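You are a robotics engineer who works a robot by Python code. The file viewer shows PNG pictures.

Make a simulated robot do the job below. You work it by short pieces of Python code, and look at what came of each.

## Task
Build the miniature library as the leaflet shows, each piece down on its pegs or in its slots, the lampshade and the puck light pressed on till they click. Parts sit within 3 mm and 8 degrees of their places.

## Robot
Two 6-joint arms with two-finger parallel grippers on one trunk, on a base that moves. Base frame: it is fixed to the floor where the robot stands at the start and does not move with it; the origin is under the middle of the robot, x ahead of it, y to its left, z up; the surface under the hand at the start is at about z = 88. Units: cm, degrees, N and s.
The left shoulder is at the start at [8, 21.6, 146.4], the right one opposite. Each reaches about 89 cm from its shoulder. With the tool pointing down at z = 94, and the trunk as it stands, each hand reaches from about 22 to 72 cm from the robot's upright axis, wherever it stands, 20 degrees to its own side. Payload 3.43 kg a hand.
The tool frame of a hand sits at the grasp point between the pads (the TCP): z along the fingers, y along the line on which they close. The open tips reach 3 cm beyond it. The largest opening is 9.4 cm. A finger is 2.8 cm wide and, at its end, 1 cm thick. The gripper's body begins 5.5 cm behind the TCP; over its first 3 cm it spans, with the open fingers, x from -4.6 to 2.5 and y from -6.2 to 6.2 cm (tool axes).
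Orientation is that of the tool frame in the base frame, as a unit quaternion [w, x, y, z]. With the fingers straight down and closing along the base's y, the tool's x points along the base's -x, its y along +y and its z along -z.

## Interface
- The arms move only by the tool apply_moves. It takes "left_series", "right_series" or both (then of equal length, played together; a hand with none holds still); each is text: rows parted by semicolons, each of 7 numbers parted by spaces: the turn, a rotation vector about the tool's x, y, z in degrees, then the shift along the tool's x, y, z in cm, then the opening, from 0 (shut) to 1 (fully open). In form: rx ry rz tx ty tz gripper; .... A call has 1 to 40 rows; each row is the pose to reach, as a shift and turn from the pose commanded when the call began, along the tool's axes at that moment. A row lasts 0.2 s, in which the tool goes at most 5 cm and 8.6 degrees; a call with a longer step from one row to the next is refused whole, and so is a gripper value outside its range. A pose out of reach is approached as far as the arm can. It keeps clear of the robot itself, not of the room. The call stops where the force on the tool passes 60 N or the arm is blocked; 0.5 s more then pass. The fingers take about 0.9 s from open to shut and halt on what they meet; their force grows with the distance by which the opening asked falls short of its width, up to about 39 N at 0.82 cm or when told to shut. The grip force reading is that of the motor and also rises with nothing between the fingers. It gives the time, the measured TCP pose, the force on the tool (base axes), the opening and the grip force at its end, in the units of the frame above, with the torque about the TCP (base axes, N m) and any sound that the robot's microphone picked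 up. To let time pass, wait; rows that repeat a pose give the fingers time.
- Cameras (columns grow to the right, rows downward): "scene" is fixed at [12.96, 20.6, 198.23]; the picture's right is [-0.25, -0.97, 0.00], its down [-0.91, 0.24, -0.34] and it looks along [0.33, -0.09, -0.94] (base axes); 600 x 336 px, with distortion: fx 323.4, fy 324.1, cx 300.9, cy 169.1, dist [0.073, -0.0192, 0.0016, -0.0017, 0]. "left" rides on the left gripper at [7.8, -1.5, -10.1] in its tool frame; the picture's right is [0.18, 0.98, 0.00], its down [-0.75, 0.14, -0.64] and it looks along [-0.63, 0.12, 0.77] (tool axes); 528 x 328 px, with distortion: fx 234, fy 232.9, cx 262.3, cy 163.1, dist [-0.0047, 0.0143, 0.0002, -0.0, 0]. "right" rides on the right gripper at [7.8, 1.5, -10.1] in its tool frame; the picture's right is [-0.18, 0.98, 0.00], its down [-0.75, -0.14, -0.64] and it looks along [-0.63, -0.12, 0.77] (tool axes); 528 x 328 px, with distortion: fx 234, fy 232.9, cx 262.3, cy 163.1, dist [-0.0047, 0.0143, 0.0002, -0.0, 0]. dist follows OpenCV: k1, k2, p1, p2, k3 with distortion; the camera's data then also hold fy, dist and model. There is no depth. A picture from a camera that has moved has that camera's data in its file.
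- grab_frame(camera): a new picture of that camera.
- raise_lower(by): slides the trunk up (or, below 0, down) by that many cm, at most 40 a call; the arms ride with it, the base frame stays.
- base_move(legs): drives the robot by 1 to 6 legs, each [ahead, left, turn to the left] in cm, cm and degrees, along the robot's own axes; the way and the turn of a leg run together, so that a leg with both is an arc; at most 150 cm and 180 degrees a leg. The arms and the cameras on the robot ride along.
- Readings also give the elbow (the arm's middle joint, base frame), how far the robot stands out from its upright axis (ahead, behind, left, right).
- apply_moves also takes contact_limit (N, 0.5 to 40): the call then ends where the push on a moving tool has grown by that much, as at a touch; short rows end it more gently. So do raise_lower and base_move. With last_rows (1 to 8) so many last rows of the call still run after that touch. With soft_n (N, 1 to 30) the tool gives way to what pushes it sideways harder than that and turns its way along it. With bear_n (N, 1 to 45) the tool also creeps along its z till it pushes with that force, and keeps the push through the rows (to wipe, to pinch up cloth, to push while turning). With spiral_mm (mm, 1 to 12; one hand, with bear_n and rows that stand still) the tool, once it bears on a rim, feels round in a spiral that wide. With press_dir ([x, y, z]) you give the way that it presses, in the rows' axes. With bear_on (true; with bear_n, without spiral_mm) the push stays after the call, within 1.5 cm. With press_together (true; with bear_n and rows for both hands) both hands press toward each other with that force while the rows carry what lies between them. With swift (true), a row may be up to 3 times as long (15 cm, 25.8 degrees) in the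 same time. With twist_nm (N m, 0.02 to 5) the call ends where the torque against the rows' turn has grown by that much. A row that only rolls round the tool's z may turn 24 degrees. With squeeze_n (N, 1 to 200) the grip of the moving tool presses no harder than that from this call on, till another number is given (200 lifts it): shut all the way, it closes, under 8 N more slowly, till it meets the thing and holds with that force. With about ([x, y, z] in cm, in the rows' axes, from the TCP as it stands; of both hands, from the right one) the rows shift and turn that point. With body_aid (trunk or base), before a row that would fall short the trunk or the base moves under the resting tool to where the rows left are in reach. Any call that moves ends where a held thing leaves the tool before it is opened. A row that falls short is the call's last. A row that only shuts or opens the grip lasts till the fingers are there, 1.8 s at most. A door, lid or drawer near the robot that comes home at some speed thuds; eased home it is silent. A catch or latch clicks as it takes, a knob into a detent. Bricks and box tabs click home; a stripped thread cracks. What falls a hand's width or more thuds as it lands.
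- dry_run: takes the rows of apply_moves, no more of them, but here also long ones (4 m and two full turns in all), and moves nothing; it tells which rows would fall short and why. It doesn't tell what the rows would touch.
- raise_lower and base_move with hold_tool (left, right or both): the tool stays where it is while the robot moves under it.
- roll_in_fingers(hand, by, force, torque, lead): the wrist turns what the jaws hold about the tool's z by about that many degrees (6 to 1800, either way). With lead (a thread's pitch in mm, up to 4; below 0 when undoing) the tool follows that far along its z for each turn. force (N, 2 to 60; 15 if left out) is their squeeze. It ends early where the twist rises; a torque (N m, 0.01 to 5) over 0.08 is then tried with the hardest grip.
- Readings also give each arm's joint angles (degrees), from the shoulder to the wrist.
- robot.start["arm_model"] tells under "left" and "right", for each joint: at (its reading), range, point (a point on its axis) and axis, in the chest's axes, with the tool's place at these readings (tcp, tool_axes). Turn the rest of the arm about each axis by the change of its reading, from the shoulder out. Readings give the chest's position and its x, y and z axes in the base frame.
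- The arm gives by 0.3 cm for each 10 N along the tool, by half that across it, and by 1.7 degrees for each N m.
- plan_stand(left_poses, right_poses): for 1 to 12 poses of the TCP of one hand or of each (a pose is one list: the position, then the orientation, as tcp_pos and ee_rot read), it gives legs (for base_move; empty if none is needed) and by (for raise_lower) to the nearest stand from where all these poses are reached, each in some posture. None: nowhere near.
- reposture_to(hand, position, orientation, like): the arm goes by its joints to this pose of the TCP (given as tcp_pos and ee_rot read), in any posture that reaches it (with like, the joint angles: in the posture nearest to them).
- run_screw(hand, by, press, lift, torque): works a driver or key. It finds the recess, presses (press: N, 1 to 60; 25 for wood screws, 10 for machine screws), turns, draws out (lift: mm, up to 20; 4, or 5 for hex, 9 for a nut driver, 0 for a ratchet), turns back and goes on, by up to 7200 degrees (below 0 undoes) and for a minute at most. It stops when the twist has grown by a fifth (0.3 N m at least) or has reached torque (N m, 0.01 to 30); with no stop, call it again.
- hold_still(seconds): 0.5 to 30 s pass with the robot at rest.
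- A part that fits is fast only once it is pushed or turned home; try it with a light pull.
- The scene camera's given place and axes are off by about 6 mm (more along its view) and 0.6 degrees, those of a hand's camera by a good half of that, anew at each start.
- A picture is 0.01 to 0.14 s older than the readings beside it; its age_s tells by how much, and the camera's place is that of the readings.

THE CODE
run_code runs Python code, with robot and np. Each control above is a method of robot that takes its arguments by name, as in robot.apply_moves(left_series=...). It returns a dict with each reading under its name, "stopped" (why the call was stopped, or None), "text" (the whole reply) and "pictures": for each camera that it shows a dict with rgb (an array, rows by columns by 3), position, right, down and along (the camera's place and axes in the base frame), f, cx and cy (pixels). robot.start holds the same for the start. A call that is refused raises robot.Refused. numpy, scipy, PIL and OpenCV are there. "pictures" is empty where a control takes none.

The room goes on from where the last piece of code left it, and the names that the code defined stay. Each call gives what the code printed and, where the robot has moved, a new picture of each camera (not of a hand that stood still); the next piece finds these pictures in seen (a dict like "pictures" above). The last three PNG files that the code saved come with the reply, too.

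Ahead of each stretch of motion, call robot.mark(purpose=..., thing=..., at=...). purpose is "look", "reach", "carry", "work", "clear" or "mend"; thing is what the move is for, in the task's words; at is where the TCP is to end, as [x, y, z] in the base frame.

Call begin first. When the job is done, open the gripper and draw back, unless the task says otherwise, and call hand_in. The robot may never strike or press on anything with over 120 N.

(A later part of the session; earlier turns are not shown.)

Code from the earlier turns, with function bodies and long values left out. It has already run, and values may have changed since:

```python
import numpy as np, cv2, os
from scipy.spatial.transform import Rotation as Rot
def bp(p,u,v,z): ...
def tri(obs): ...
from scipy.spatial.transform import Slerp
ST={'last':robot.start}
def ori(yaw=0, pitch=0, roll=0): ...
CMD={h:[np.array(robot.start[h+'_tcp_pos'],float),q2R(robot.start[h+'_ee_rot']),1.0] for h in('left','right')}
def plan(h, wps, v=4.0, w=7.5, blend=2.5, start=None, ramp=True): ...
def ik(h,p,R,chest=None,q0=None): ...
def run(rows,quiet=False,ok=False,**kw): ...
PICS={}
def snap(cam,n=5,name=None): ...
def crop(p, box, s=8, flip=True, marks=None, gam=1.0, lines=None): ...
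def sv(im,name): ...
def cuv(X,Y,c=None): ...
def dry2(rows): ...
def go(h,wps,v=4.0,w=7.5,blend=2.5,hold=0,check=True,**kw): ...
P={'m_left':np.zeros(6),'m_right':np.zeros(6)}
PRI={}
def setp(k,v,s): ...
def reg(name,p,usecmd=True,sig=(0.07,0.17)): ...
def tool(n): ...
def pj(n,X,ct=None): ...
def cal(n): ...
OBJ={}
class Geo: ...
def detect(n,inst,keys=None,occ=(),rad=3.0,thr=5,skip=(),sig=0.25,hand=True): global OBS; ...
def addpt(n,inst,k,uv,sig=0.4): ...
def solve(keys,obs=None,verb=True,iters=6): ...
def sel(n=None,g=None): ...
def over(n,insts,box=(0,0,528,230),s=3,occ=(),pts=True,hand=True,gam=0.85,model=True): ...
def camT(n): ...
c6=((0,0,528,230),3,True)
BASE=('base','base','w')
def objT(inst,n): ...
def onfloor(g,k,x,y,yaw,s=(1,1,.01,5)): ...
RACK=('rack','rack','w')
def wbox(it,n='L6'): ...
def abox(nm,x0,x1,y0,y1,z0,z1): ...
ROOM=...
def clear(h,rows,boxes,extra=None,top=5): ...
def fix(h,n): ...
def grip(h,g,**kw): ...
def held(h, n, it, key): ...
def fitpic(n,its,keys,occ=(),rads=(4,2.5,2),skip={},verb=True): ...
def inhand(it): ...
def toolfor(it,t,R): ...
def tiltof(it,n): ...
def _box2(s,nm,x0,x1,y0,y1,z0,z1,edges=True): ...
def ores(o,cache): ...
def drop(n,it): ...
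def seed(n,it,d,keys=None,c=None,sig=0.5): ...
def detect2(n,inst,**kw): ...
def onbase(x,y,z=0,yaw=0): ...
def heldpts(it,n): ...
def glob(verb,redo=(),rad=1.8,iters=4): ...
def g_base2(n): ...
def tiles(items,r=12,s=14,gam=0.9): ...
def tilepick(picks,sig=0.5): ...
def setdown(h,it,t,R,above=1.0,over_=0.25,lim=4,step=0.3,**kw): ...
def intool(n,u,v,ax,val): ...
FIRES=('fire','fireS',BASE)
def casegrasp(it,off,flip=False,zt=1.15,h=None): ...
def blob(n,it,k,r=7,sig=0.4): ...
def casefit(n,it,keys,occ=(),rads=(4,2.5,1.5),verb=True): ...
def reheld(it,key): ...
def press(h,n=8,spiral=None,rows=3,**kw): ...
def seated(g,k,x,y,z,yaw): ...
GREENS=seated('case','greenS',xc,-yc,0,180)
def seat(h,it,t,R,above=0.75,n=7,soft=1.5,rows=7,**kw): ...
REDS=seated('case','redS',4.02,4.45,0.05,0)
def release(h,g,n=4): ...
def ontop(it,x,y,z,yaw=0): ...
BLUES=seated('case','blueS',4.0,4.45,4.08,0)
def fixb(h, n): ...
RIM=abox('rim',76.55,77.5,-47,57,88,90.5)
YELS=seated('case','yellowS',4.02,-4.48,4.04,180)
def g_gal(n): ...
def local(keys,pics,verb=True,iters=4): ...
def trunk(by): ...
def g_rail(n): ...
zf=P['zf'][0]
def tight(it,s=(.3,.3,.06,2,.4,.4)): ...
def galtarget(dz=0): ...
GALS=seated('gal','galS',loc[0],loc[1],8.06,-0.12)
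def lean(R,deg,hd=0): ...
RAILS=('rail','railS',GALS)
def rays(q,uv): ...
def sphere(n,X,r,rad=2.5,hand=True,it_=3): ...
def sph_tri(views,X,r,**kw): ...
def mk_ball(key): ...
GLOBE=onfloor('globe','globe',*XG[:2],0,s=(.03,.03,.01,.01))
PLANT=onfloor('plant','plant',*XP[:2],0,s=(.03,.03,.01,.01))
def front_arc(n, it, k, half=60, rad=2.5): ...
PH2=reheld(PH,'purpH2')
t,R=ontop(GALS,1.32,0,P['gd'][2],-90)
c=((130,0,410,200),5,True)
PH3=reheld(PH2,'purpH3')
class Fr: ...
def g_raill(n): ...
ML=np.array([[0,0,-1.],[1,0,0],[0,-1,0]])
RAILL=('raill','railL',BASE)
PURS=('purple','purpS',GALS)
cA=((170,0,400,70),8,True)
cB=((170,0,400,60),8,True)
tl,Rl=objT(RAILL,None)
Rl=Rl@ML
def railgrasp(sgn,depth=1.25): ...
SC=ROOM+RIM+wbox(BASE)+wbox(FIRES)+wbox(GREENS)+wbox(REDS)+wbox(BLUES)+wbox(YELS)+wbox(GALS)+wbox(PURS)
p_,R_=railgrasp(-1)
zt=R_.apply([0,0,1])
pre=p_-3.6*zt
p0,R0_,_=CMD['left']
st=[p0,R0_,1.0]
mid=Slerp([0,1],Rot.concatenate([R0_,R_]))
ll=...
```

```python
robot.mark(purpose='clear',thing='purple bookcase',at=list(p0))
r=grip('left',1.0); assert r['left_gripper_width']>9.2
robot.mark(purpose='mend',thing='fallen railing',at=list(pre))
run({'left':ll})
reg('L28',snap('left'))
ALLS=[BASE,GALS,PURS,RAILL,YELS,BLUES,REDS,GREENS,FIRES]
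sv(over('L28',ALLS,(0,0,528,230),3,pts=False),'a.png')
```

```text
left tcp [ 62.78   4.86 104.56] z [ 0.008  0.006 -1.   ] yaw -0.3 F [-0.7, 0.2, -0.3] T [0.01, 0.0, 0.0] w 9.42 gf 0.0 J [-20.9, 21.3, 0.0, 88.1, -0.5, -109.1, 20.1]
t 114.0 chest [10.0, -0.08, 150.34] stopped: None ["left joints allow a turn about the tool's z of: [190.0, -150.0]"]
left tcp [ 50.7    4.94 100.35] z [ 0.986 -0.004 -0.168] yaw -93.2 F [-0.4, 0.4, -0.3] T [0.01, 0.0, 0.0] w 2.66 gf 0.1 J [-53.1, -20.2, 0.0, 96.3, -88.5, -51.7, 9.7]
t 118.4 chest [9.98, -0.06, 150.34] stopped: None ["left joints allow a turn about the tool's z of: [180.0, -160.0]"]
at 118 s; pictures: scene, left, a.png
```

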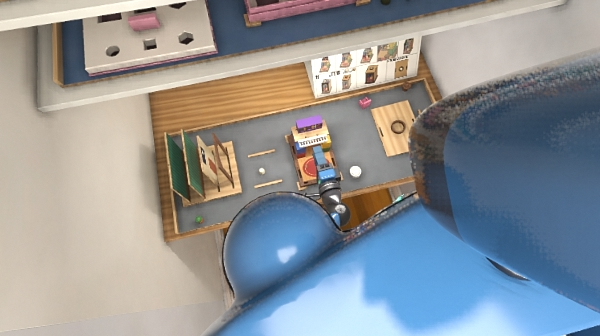

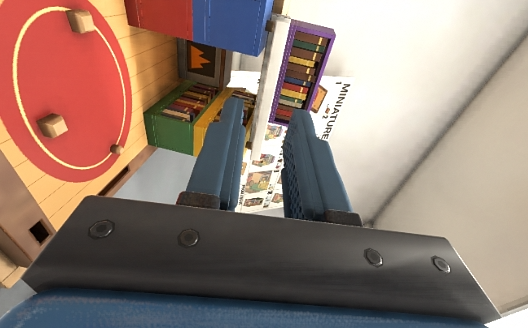

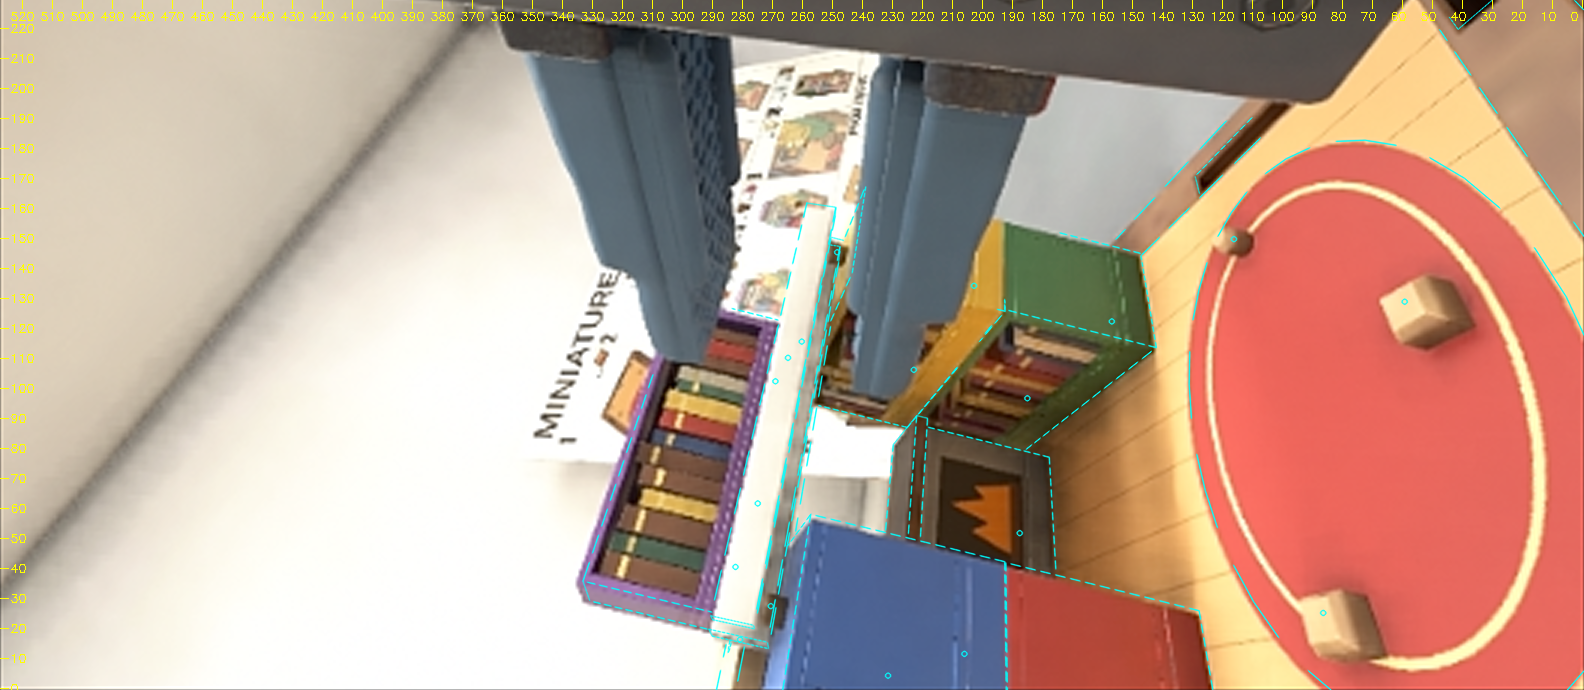

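```python
fitpic('L28',[BASE,GREENS,REDS,BLUES,FIRES],['p_L28'],occ=[RAILL,YELS,GALS,PURS],rads=(2.5,1.5))
for k,v in dict(cat=(1405,303),chair=(1324,616)).items(): addpt('L28',BASE,k,cuv(*v,c6),1.0)
addpt('L28',BASE,'table',cuv(1234,243,c6),0.5)
fitpic('L28',[PURS],['purpS'],occ=[RAILL],rads=(2,1.5),skip={'purple':['bx00']})
detect('L28',RAILL,rad=1.5,keys=['tx01','tx11','ty01','ty11'],occ=[BLUES])
solve(['railL'],sel(None,['railL']))
sv(over('L28',[RAILL,PURS],(230,0,350,175),6,gam=1.8,occ=[BLUES]),'a.png')
tl,Rl=objT(RAILL,None); Rl=Rl@ML
p_,R_=railgrasp(-1); p_=p_+[0,0,0.06]
fix('left','L28'); print(p_)
robot.mark(purpose='mend',thing='fallen railing',at=list(p_))
run({'left':plan('left',[(p_,R_,0.28)],v=1.1)+[(p_,R_,0.28),(p_,R_,0)]},squeeze_n=20)
reg('L29',snap('left'))
sv(over('L29',[RAILL,PURS,BLUES,YELS,GREENS,REDS,BASE],(130,0,400,220),5,gam=1.6,pts=False),'b.png')
```

```text
rms 0.36 med 0.25 n 697
  p_L28 [-0.04, -0.09, 0.02, 0.19, 0.06, 0.15] +- [0.01, 0.01, 0.01, 0.03, 0.04, 0.05]
rms 0.35 med 0.22 n 807
  purpS [1.36, 0.02, 0.56, -90.2] +- [0.04, 0.01, 0.01, 0.22]
rms 0.33 med 0.18 n 500
  railL [2.61, -0.02, 8.67, 0.11, 0.48, 10.27] +- [0.0, 0.0, 0.01, 0.06, 0.13, 0.27]
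fix [-0.09 -0.17 -0.08] [ 0.21 -0.03  0.38]
[ 54.28463305   4.90856239 100.02940577]
left tcp [ 54.32   4.92 100.07] z [ 0.984 -0.011 -0.177] yaw -93.6 F [0.4, -0.9, -0.9] T [0.0, 0.01, -0.01] w 0.7 gf 27.2 J [-45.5, -16.9, 0.0, 93.5, -89.1, -43.7, 8.2]
t 121.4 chest [9.98, -0.07, 150.34] stopped: None ["left joints allow a turn about the tool's z of: [180.0, -160.0]"]
at 121 s; pictures: scene, left, a.png, b.png
```

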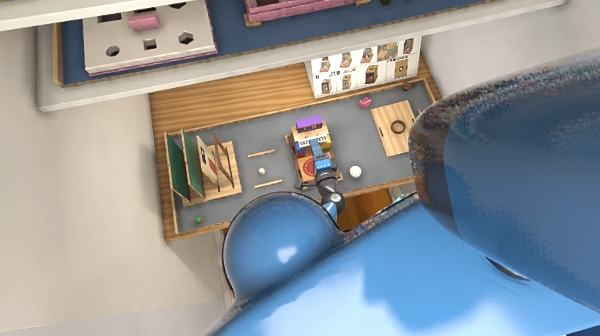

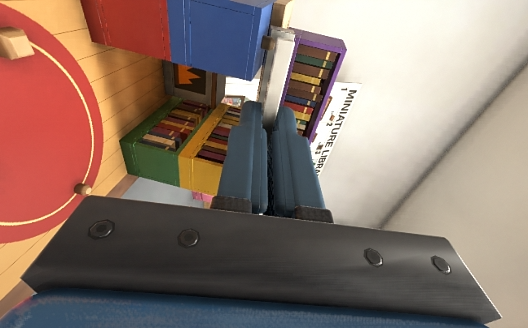

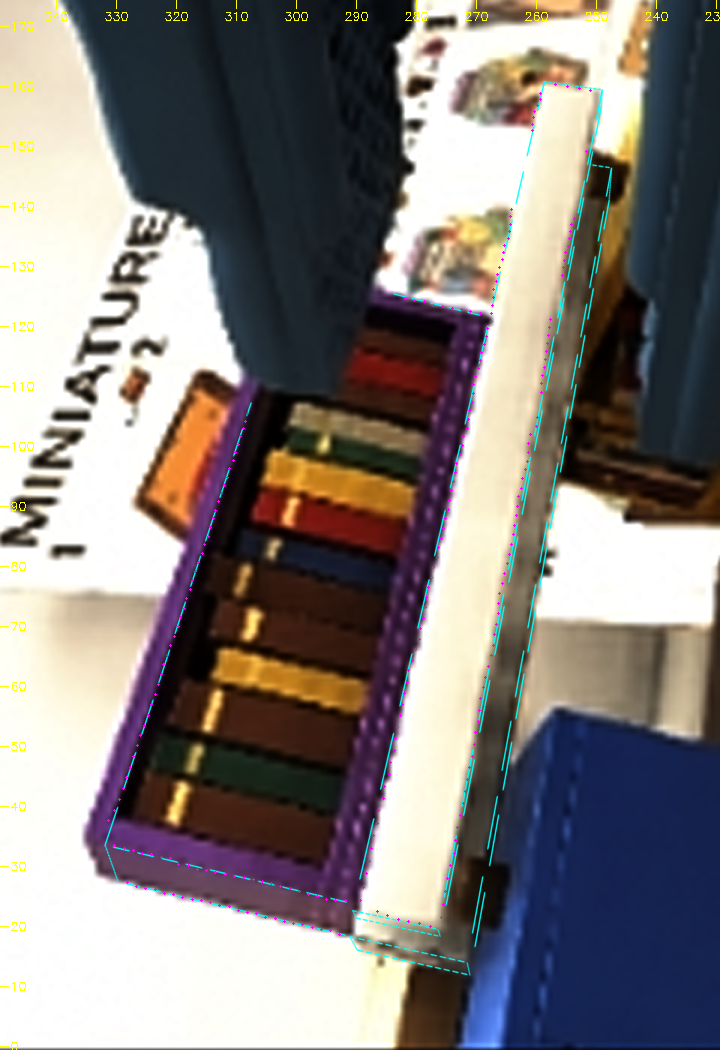

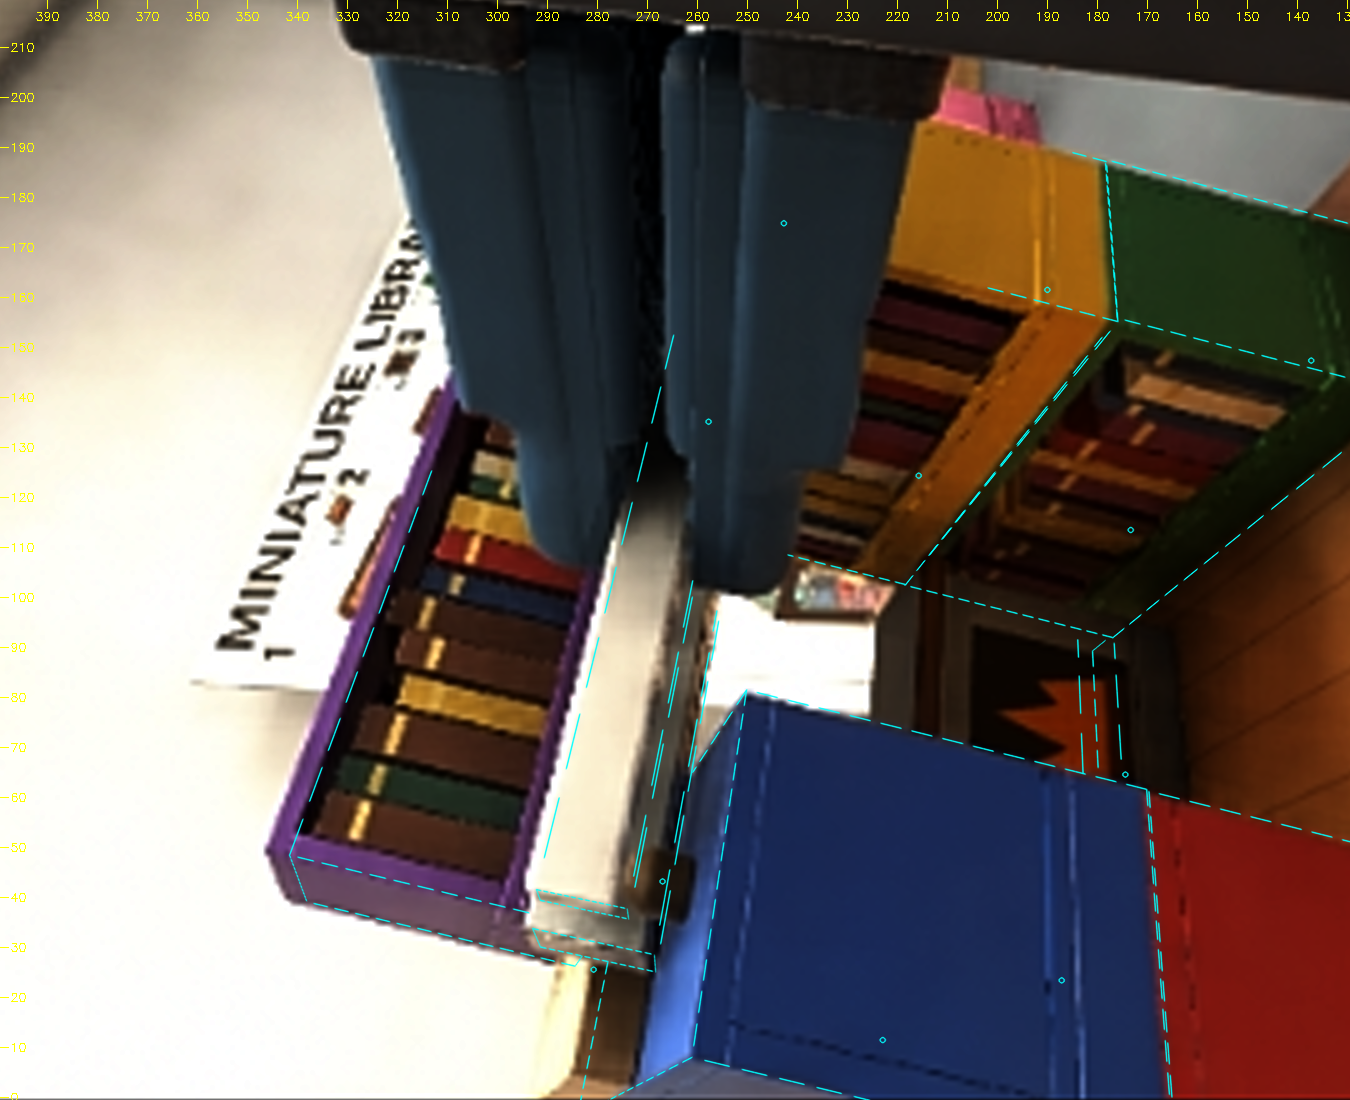

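```python
P['galS'][2]=8.03; P['purpS'][:]=[1.33,0,0.66,-90.1]
fitpic('L29',[BASE,GREENS,REDS,BLUES,YELS],['p_L29'],occ=[RAILL,GALS,PURS,FIRES],rads=(2.5,1.5))
a,B=tool('L29'); B0=B.T@Rl; B0=Rot.from_matrix(B0).as_matrix()
setp('railH3',[*(Rl.T@(tl-a)),0,0,0],[.15,.15,.1,1,3,.5]); RAH3=('rail','railH3',('held',B0)); print(P['railH3'],B0.round(2))
fix('left','L29')
t,R=ontop(GALS,P['gd'][8]+0.01,0,P['gd'][2]+1.3,90); ph,Rh=toolfor(RAH3,t,R)
p0,R0_,_=CMD['left']; mid=Slerp([0,1],Rot.concatenate([R0_,Rh])); ti,_=inhand(RAH3); cen=ti+B0@[0,0,1.3]
c0=p0+R0_.apply(cen); c1=ph+Rh.apply(cen)
wps=[(c0+[-0.4,0,1.8]-R0_.apply(cen),None,None)]+[(c-mid(s).apply(cen),mid(s),None) for s,c in((0.3,c0+[-0.2,0,3.0]),(0.6,c0+[0.5,0,3.4]),(0.9,c1+[-0.6,0,0.6]))]+[(ph,Rh,None)]
ll=plan('left',wps,v=2.5,w=6.5,blend=1.5); ll=[(a_,b_,0.0) for a_,b_,_ in ll]
clear('left',[(a_,b_,0.075) for a_,b_,_ in ll[2:]],SC,heldpts(RAH3,'L29')); print(len(ll),ph,Rh.apply([1,0,0]))
assert dry2({'left':ll})
robot.mark(purpose='mend',thing='railing back onto its pegs',at=list(ph))
run({'left':ll})
reg('L30',snap('left'))
sv(over('L30',[RAH3,GALS,PURS,BLUES,YELS,BASE],(150,0,390,200),6,gam=1.5,pts=False,occ=[REDS,GREENS]),'a.png')
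```

```text
rms 0.33 med 0.23 n 626
  p_L29 [-0.05, -0.01, -0.03, 0.26, 0.09, -0.14] +- [0.01, 0.0, 0.0, 0.03, 0.07, 0.05]
[-0.01407808  0.08835244 -4.41423067  0.          0.          0.        ] [[ 1. -0. -0.]
 [-0. -1. -0.]
 [-0.  0. -1.]]
fix [-0.05  0.01  0.04] [ 0.24  0.04 -0.22]
[('tip+', 'purpS', 0.51), ('fing+', 'purpS', 0.61), ('held', 'purpS', 1.35), ('held', 'galS', 1.38), ('held', 'blueS', 1.91)]
15 [ 59.42984283   4.87191354 104.92046166] [ 0.01848542  0.99982438 -0.00308201]
left tcp [ 59.59   5.02 104.96] z [ 0.003 -0.009 -1.   ] yaw -91.1 F [-0.3, -0.2, -0.1] T [-0.02, -0.01, -0.04] w 0.7 gf 26.9 J [-21.7, 16.7, 0.0, 95.8, 0.4, -112.1, -69.5]
t 124.8 chest [9.99, -0.07, 150.34] stopped: None ["left joints allow a turn about the tool's z of: [100.0, -240.0]"]
at 125 s; pictures: scene, left, a.png
```

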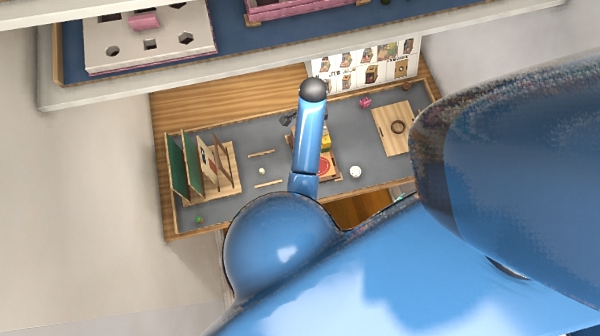

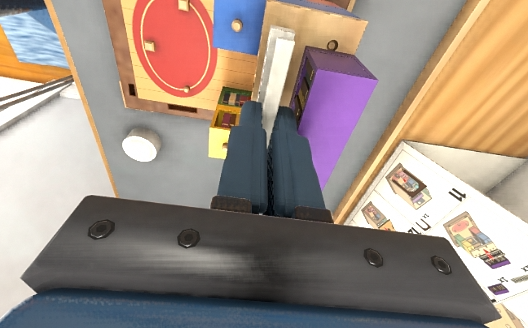

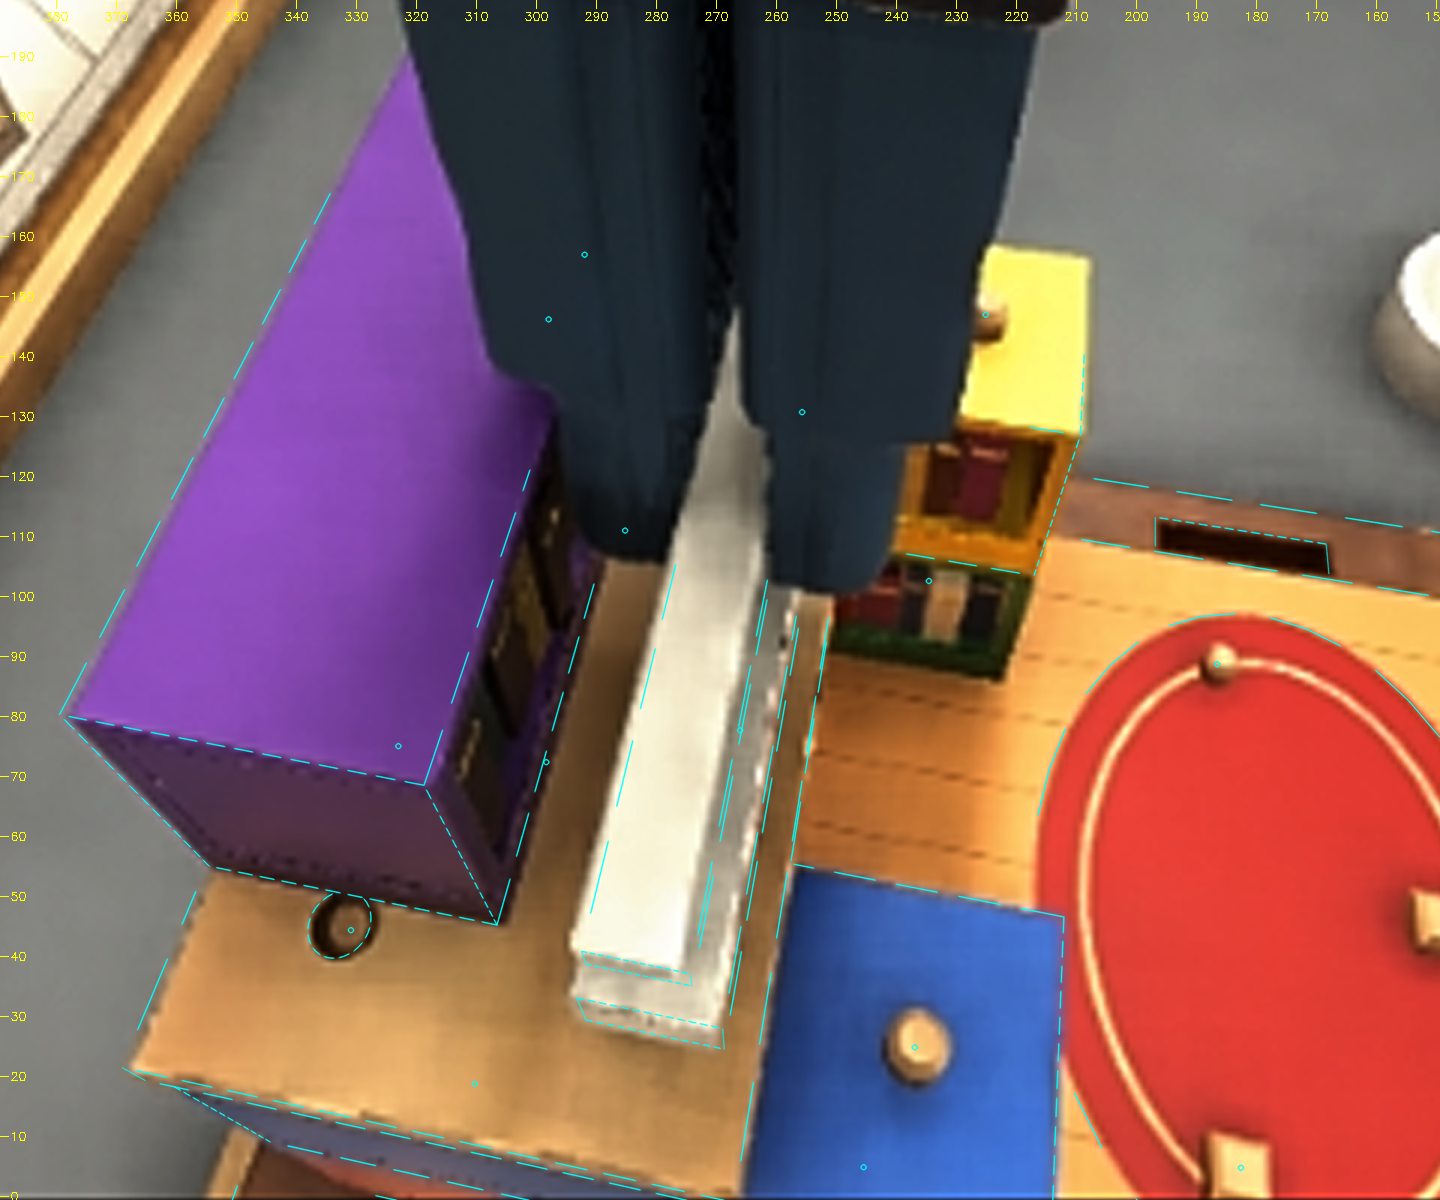

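```python
c=((150,0,390,200),6,True)
fitpic('L30',[BASE,BLUES,YELS],['p_L30'],occ=[RAH3,GALS,PURS,REDS,GREENS],rads=(2,1.5),verb=False); blob('L30',BLUES,'p-')
setp('galS',P['galS'].copy(),[.06,.06,.03,.4])
fitpic('L30',[GALS,PURS],['p_L30','galS','purpS'],occ=[RAH3],rads=(2,1.5),skip={'gal':['by00','bx10','bz']})
PRI['railH3']=(np.array([-0.01,0.0,-4.41,0,0,0]),np.array([.15,.15,.06,.7,3,.4]))
seed('L30',RAH3,dict(t101=(571,941),t111=(682,968),b111=(719,1030),b110=(718,1049),b100=(580,1017)),c=c)
fitpic('L30',[RAH3],['railH3'],rads=(1.3,1.0),skip={'rail':['tx00','tx10','ty00','ty10','tz','bx00','bx10','bz','by11']})
t,R=ontop(GALS,P['gd'][8]+0.01,0,P['gd'][2],90); print(tiltof(RAH3,'L30'),t)
sv(over('L30',[RAH3],(240,10,320,150),8,gam=1.5),'a.png')
```

```text
rms 0.25 med 0.14 n 854
  p_L30 [0.0, 0.01, -0.01, -0.21, -0.13, 0.03] +- [0.01, 0.01, 0.02, 0.05, 0.04, 0.04]
  galS [5.46, -0.01, 7.99, -0.14] +- [0.01, 0.01, 0.02, 0.17]
  purpS [1.32, 0.0, 0.72, -89.84] +- [0.02, 0.01, 0.04, 0.21]
rms 0.41 med 0.18 n 10
  railH3 [-0.01, 0.06, -4.4, -0.19, 0.46, -0.27] +- [0.02, 0.05, 0.06, 0.58, 0.52, 0.31]
rms 0.25 med 0.14 n 987
  railH3 [0.01, 0.13, -4.43, -0.27, 2.28, -0.5] +- [0.01, 0.02, 0.05, 0.19, 0.28, 0.15]
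(array([ 59.45,   4.93, 100.44]), 'yaw 88.9', 'lean(x,y)', array([ 2. , -0.1])) [59.28549157  4.87154334 99.16382701]
at 125 s; pictures: a.png
```

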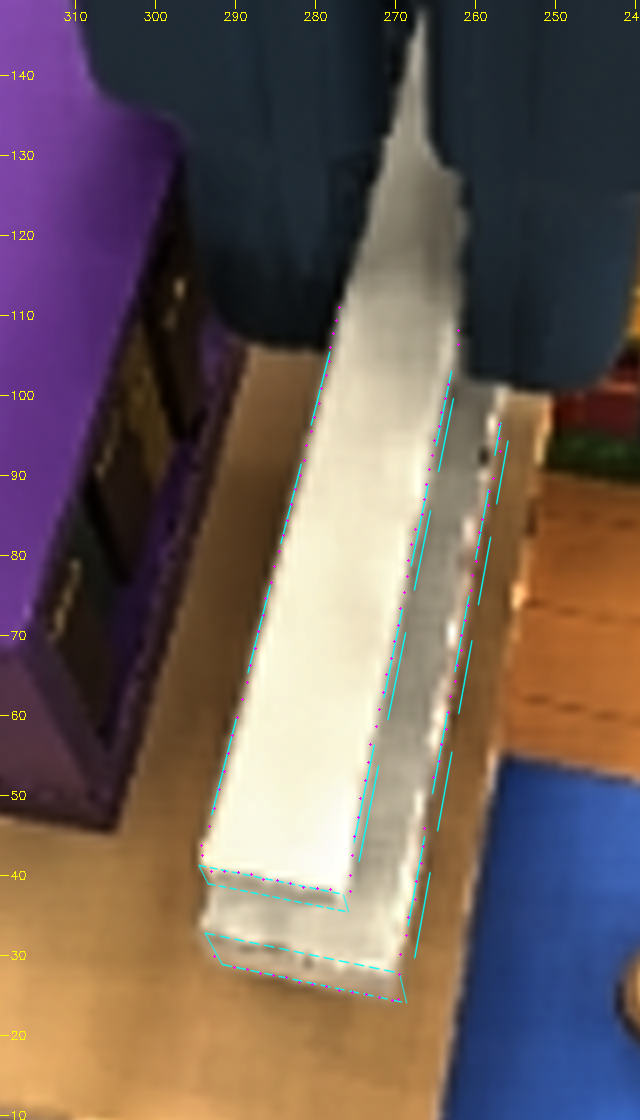

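```python
P['railH3'][:]=[0.0,0.08,-4.42,-0.22,1.0,-0.35]
fix('left','L30')
robot.mark(purpose='mend',thing='railing back onto its pegs',at=list(toolfor(RAH3,t,R)[0]))
r=seat('left',RAH3,t,R,above=0.75,n=5,rows=8)
reg('L31',snap('left'),usecmd=False)
fitpic('L31',[BASE,BLUES,YELS,GALS,PURS],['p_L31'],occ=[RAH3,REDS,GREENS],rads=(2.5,1.5),skip={'gal':['by00','bx10','bz']})
print(tiltof(RAH3,'L31'),t)
sv(over('L31',[RAH3,GALS],(220,0,360,150),7,gam=1.5,pts=False,occ=[PURS]),'a.png')
```

```text
fix [ 0.13  0.07 -0.05] [-0.4  -0.3   0.01]
left tcp [ 59.28   4.83 103.63] z [ 0.016 -0.004 -1.   ] yaw -90.6 F [0.1, 0.4, 5.1] T [0.15, 0.04, 0.0] w 0.7 gf 27.1 J [-22.2, 15.5, 0.0, 95.1, -0.1, -109.5, -68.7]
t 127.2 chest [9.93, -0.05, 150.43] stopped: None ["left joints allow a turn about the tool's z of: [100.0, -240.0]"]
height over seat 0.05 xy [-0.01 -0.07]
rms 0.27 med 0.15 n 900
  p_L31 [-0.01, -0.0, 0.04, -0.08, -0.09, 0.04] +- [0.01, 0.01, 0.01, 0.04, 0.04, 0.03]
(array([59.28,  4.83, 99.21]), 'yaw 89.5', 'lean(x,y)', array([-0.1, -0.2])) [59.28549157  4.87154334 99.16382701]
at 127 s; pictures: scene, left, a.png
```

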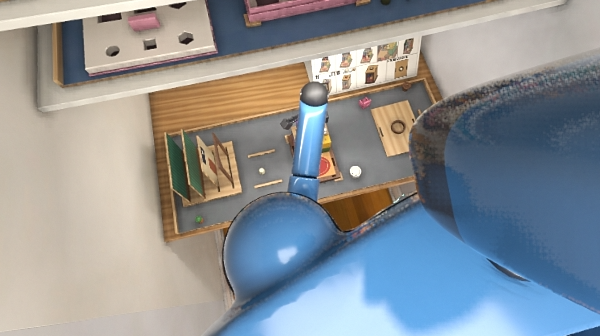

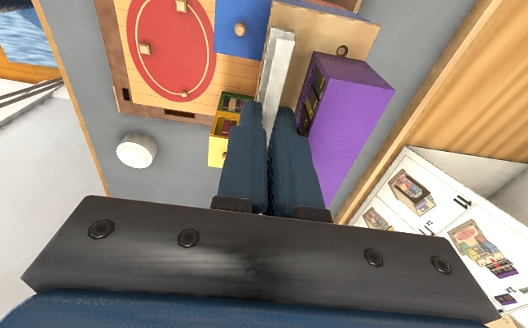

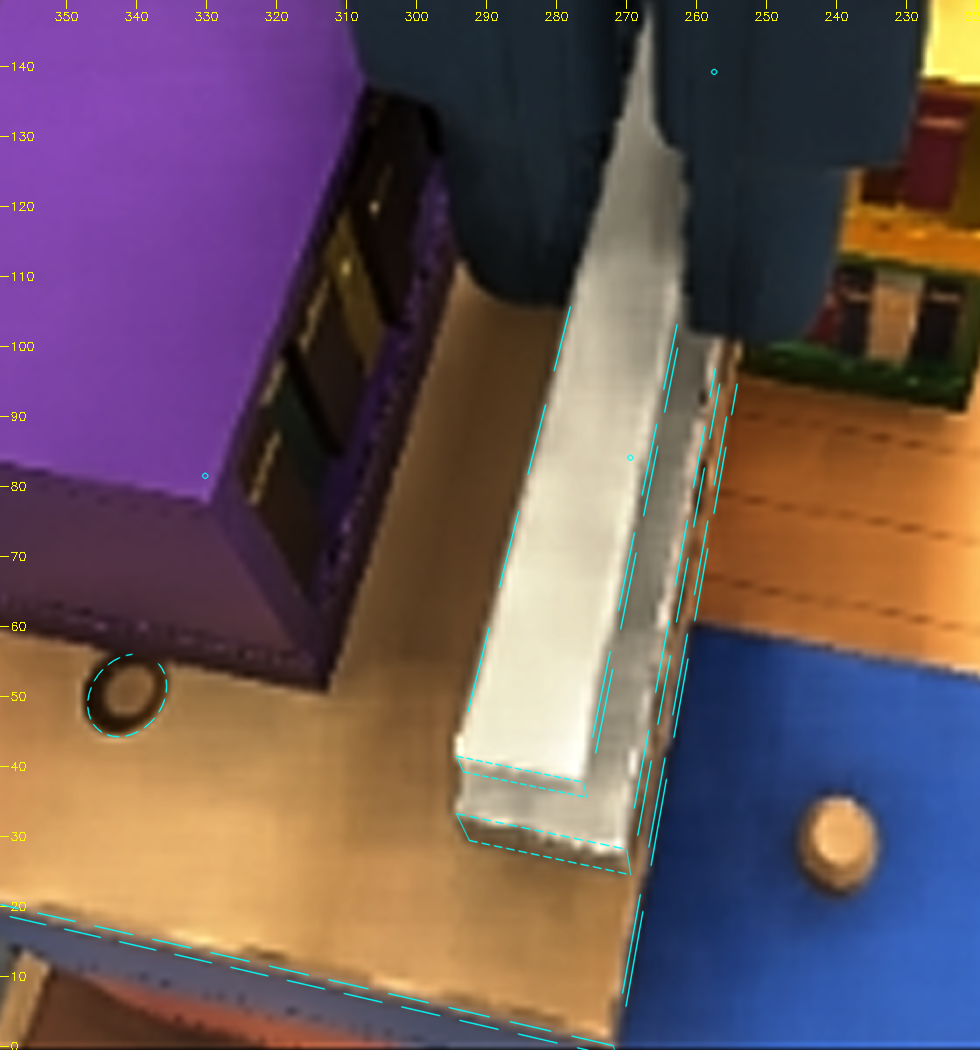

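```python
fixb('left','L31')
p0,R0_,_=CMD['left']
robot.mark(purpose='clear',thing='railing',at=list(p0+[0,0,2.4]))
r=grip('left',0.155); assert r['left_gripper_width']>1.3
go('left',[(p0+[0,0,2.5],None,None)],v=1.2)
reg('L32',snap('left'))
fitpic('L32',[BASE,BLUES,YELS,GALS,PURS],['p_L32'],occ=[RAILS,REDS,GREENS],rads=(2.5,1.5),skip={'gal':['by00','bx10','bz']})
sv(over('L32',[RAILS,GALS],(200,0,380,150),6,gam=1.5,pts=False,occ=[PURS]),'a.png')
# cat's plinth as a reference in the right hand's pictures
setp('kd',[0.95,0.95,1.0],[.2,.2,.3])
def g_cat(n):
    g=Geo();a,b,h=P['kd']; g.box('b',-a,a,-b,b,0,h); g.box('body',-.65,.65,-.6,.6,h,h+2.2,False); return g
OBJ['cat']=g_cat
c1=((250,28,305,83),12,True);c2=((0,78,65,133),12,True)
for v in[(311,62),(113,279),(373,557),(556,279)]: print(bp(cal('R16'),*cuv(*v,c1),zf+0.7).round(2))
for v,z in[((738-660,270),0),((790-660,452),0),((1100-660,530),0),((1225-660,466),1),((845-660,195),1)]: print(bp(cal('R11'),*cuv(*v,c2),zf+z).round(2))
X,e=tri([(cal('R16'),*cuv(408,353,c1)),(cal('R11'),*cuv(1380-660,305,c2))]); print('eye',X,e)
sv(np.hstack([crop(PICS['R17'],(262,15,332,90),10,gam=.5),crop(PICS['R17'],(242,100,297,175),10,gam=.55)]),'b.png')
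```

```text
fix [0.   0.02 0.01] [-0.1  -0.13  0.06]
left tcp [ 59.33   4.81 103.6 ] z [ 0.014 -0.003 -1.   ] yaw -90.6 F [0.1, -0.5, -0.2] T [0.02, 0.03, 0.02] w 1.47 gf 0.1 J [-22.2, 15.6, 0.0, 95.0, -0.1, -109.7, -68.7]
t 128.4 chest [10.06, 0.07, 150.44] stopped: None ["left joints allow a turn about the tool's z of: [100.0, -240.0]"]
left tcp [ 59.3    4.96 106.16] z [ 0.014 -0.003 -1.   ] yaw -90.6 F [0.1, 0.1, 0.2] T [0.0, 0.02, 0.04] w 1.47 gf 0.1 J [-22.1, 16.4, 0.0, 98.2, -0.1, -113.7, -68.7]
t 129.8 chest [10.05, 0.08, 150.44] stopped: None ["left joints allow a turn about the tool's z of: [100.0, -240.0]"]
rms 0.26 med 0.14 n 749
  p_L32 [-0.03, -0.03, -0.07, -0.11, 0.04, 0.03] +- [0.01, 0.01, 0.01, 0.04, 0.04, 0.03]
[ 47.1  -37.92  89.44]
[ 46.02 -36.57  89.44]
[ 44.24 -37.9   89.44]
[ 45.54 -39.21  89.44]
[ 46.85 -37.88  88.74]
[ 45.8  -36.66  88.74]
[ 44.28 -37.98  88.74]
[ 44.27 -38.16  89.74]
[ 46.85 -38.15  89.74]
eye [ 44.7119195  -38.23068306  91.55652987] [array([ 0.1, -0.4]), array([0.2, 0.3])]
at 130 s; pictures: scene, left, a.png, b.png
```

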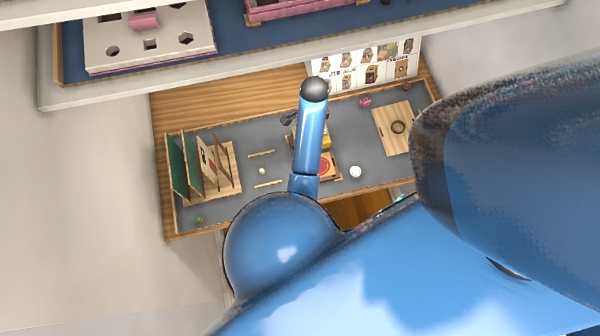

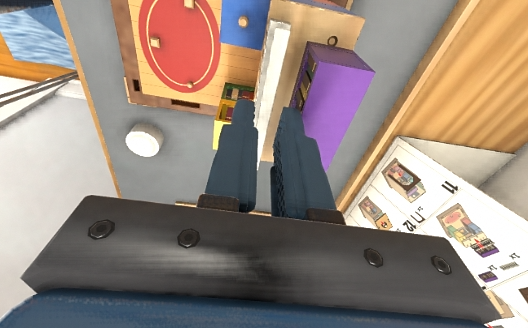

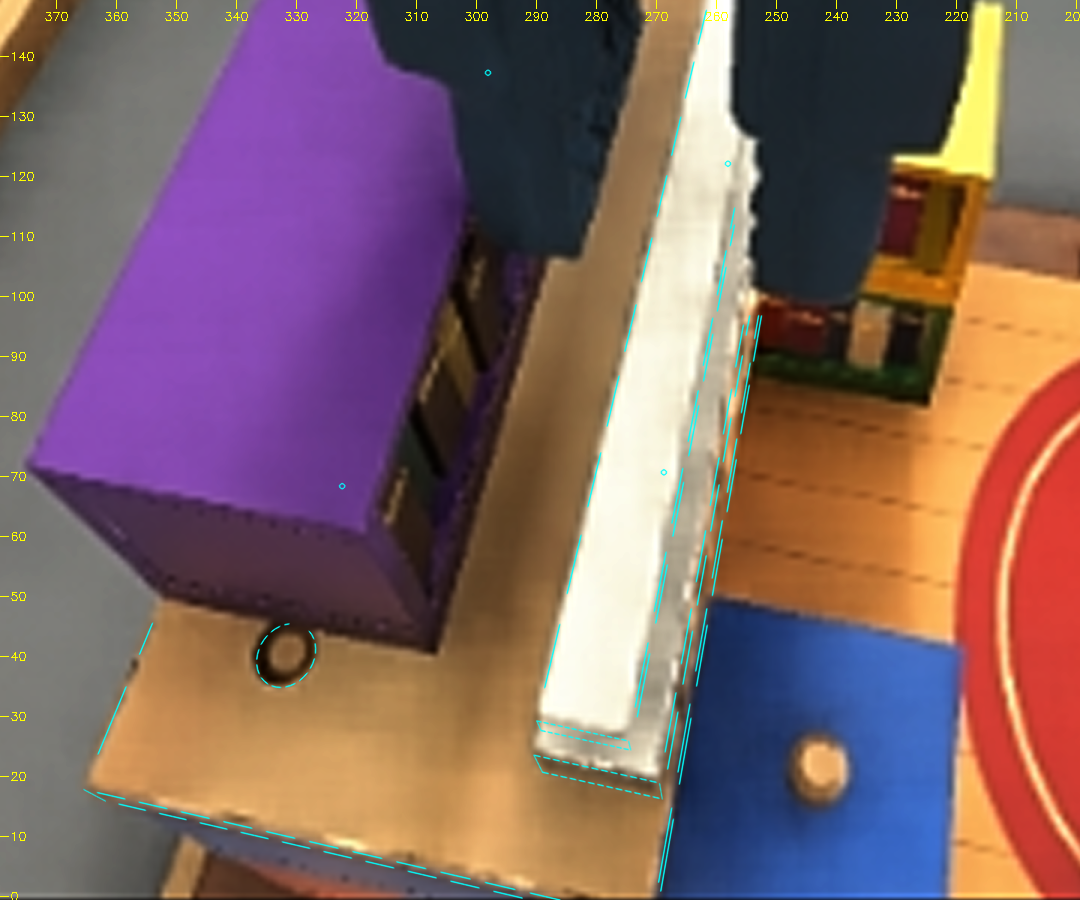

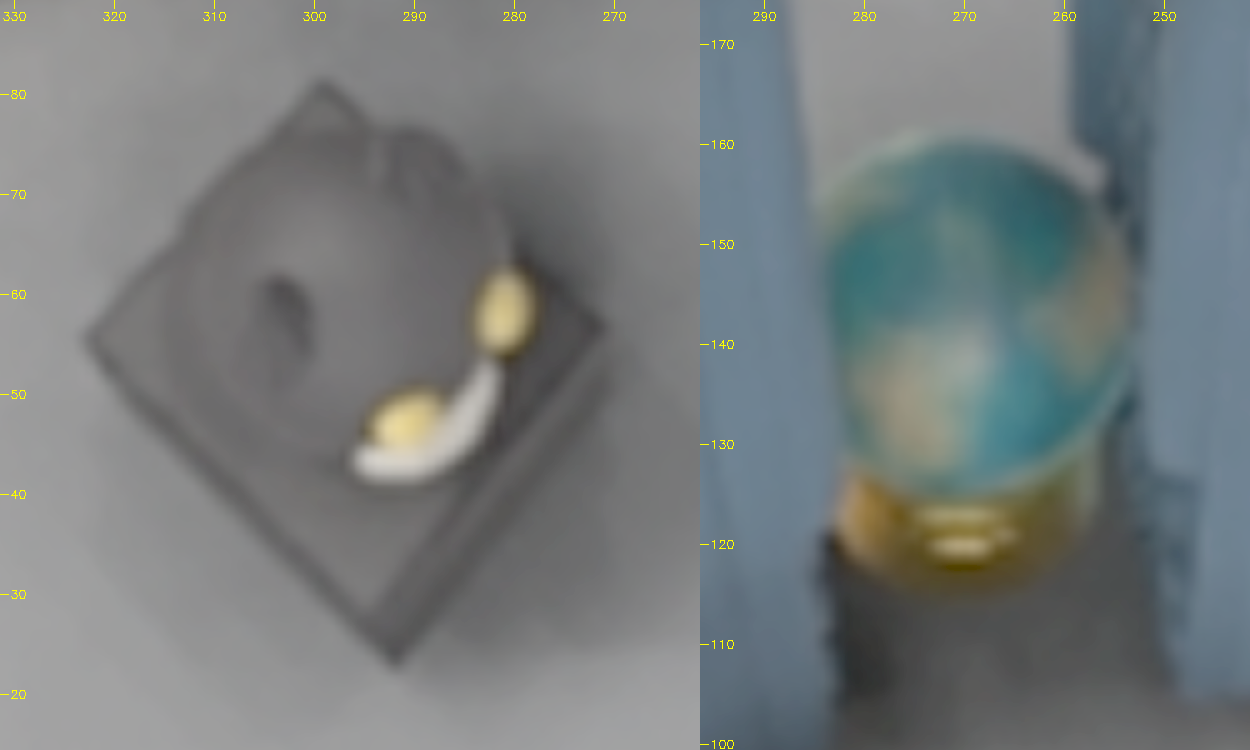

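```python
setp('kd',[1.0,0.85,1.0],[.15,.15,.3]); CAT=onfloor('cat','cat',45.6,-37.95,39.5)
c3=((262,15,332,90),10,True)
for k,v in dict(b101=(311,62),b111=(113,279),b010=(373,557),b001=(556,279)).items(): addpt('R16',CAT,k,cuv(*v,c1),0.6)
for k,v in dict(b100=(78,270),b110=(130,452),b010=(440,530),b011=(565,466),b101=(185,195)).items(): addpt('R11',CAT,k,cuv(*v,c2),0.6)
for k,v in dict(b101=(322,78),b111=(82,340),b010=(396,667),b001=(606,327)).items(): addpt('R17',CAT,k,cuv(*v,c3),0.6)
solve(['cat','kd','p_R17'],sel(None,['cat']))
for n in('R11','R16','R17'): detect(n,CAT,rad=1.2,keys=['bx10','by00','bx11'] if n=='R11' else ['bx11','by01','by11'],thr=3)
solve(['cat','kd','p_R17'],sel(None,['cat']))
def ballfit(n,it,key,sph=True):
    t,R=objT(it,n); r,h,zc,rs=P[key]
    for _ in range(2):
        t,R=objT(it,n); o,a,al,pts=sphere(n,t+R@[0,0,zc],rs,rad=3 if _==0 else 1.5); addpt(n,it,'c',pj(n,o+a*12)[0],0.2)
        solve([it[1]],sel([n],[it[1]]),verb=False); front_arc(n,it,'bot',half=65,rad=2); solve([it[1]],sel([n],[it[1]]),verb=_==1)
    return pts
GLH=held('right','R17',GLOBE,'globeH'); a_,B_=tool('R17'); PRI['globeH']=(np.array([0.45,0,P['globeH'][2],0,0,0]),np.array([.3,.08,.05,.01,2,2]))
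pts=ballfit('R17',GLH,'gld'); print(tiltof(GLH,'R17'))
im=over('R17',[GLH],(242,100,297,175),10,gam=.55)
sv(np.hstack([over('R17',[CAT],(262,15,332,90),10,gam=.5),im,crop(PICS['R17'],(242,100,297,175),10,gam=.55,marks=pts)]),'b.png')
```

```text
rms 0.37 med 0.19 n 26
  cat [45.6, -37.9, 88.8, 39.96] +- [0.02, 0.02, 0.01, 0.53]
  kd [0.98, 0.84, 1.24] +- [0.01, 0.01, 0.04]
  p_R17 [-0.01, -0.06, -0.02, -0.02, 0.0, 0.02] +- [0.03, 0.03, 0.06, 0.17, 0.17, 0.17]
rms 0.39 med 0.22 n 101
  cat [45.6, -37.91, 88.8, 39.29] +- [0.01, 0.01, 0.01, 0.38]
  kd [0.99, 0.82, 1.29] +- [0.01, 0.01, 0.04]
  p_R17 [-0.01, -0.05, -0.02, -0.03, -0.01, 0.05] +- [0.02, 0.02, 0.06, 0.17, 0.17, 0.16]
rms 0.28 med 0.22 n 17
  globeH [0.52, 0.02, -3.22, 0.0, 1.8, -0.94] +- [0.03, 0.02, 0.05, 0.01, 0.65, 0.69]
(array([ 50.04, -39.95,  88.74]), 'yaw -0.0', 'lean(x,y)', array([-0.9, -1.8]))
at 130 s; pictures: b.png
```

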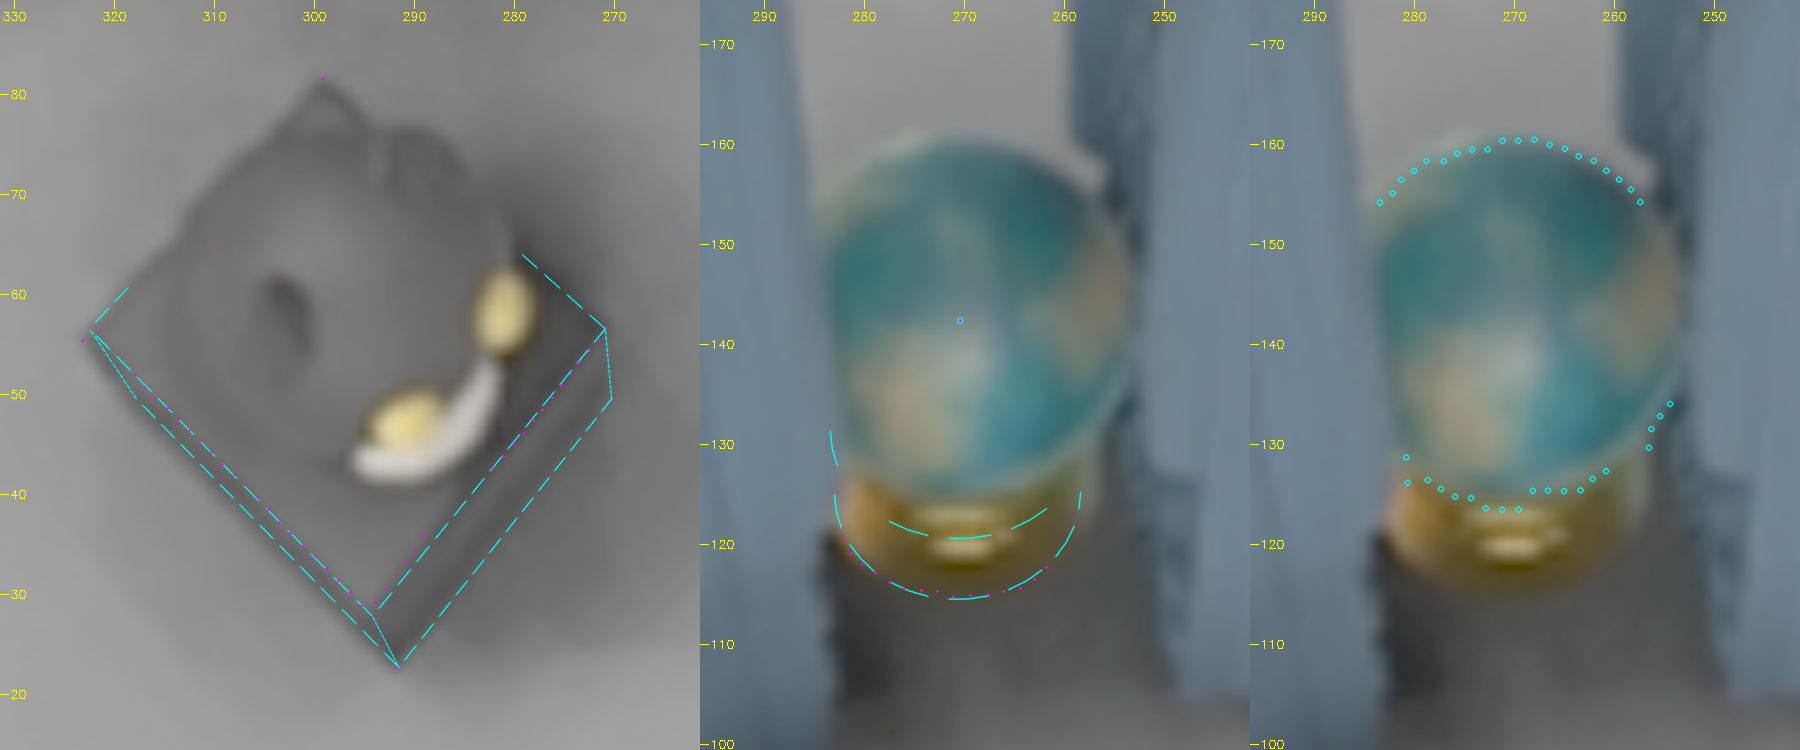

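```python
P['globeH'][1]=0.0;P['globeH'][4]=0.6;P['globeH'][5]=-0.4
fix('left','L32');fix('right','R17')
SC=ROOM+RIM+wbox(BASE)+wbox(FIRES)+wbox(GREENS)+wbox(REDS)+wbox(BLUES)+wbox(YELS)+wbox(GALS)+wbox(PURS)+wbox(RAILS)
ph,Rh=toolfor(GLH,*ontop(BLUES,-P['cd'][3],0,P['cd'][2]+1.2)); p0=CMD['right'][0]
rr=plan('right',[(p0+[0.3,0.3,5.5],None,None),((53,-8,104),lean(Rh,2,30),None),(ph+[-2.0,-2,0.9],Rh,None),(ph,Rh,None)],blend=3)
ppl=np.array([P['plant'][0]-0.45,P['plant'][1],zf+3.6]); Rpl=ori(-0.7); p0=CMD['left'][0]
ll=plan('left',[(p0+[-1.0,5,0.2],lean(CMD['left'][1],2),None),((48,24,103),lean(ori(-40),5),0.4),((43,38,98.5),ori(-5),0.4),(ppl+[0,-0.3,3.9],Rpl,0.4)],blend=3)
clear('left',ll,SC+wbox(RACK)+wbox(PLANT)); clear('right',rr[1:],SC+wbox(CAT),heldpts(GLH,'R17')); print(len(ll),len(rr),ph)
assert dry2({'left':ll,'right':rr})
robot.mark(purpose='carry',thing='globe',at=list(ph))
run({'left':ll,'right':rr})
reg('L33',snap('left'));reg('R18',snap('right'))
fitpic('R18',[BASE,BLUES,YELS,GALS,PURS,REDS],['p_R18'],occ=[GLH,RAILS,GREENS,FIRES],rads=(3,2,1.5),skip={'gal':['by00','bz'],'purple':['bx01']})
sv(over('R18',[GLH,BASE,BLUES,YELS,GALS,PURS,REDS,RAILS,GREENS],(100,0,400,200),5,gam=.9),'a.png'); sv(over('L33',[PLANT,RACK],(130,40,440,220),4,pts=False),'b.png')
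```

```text
fix [-0.03  0.04  0.03] [-0.01  0.13 -0.  ]
fix [ 0.01 -0.18 -0.07] [-0.08 -0.07 -0.1 ]
[('tip+', 'purpS', 0.46), ('tip+', 'railS', 1.23), ('tip-', 'railS', 1.39), ('tip+', 'plant', 1.67), ('fing+', 'purpS', 1.68)]
[('tip+', 'railS', 0.6), ('tip-', 'railS', 0.61), ('fing+', 'railS', 0.75), ('fing-', 'railS', 0.76), ('held', 'railS', 0.88)]
18 17 [ 56.74093765   9.37767983 103.01883021]
left tcp [42.78 47.99 96.36] z [-0.002  0.004 -1.   ] yaw -0.8 F [0.4, 0.5, -0.4] T [0.01, 0.02, 0.02] w 3.78 gf 0.0 J [46.3, 1.1, 0.0, 100.3, 0.0, -101.2, -47.4]
right tcp [ 56.82   9.61 102.77] z [-0.004 -0.014 -1.   ] yaw -1.6 F [-0.1, 0.0, 0.1] T [-0.01, 0.0, 0.01] w 2.04 gf 13.8 J [-38.8, 24.3, 0.0, 80.3, -0.5, -105.3, 40.4]
t 133.8 chest [10.02, 0.1, 150.44] stopped: None ["left joints allow a turn about the tool's z of: [120.0, -220.0]", "right joints allow a turn about the tool's z of: [130.0, -210.0]"]
rms 0.37 med 0.24 n 657
  p_R18 [-0.02, 0.09, 0.0, 0.05, -0.03, 0.02] +- [0.01, 0.01, 0.01, 0.05, 0.05, 0.04]
at 134 s; pictures: scene, right, left, a.png, b.png
```

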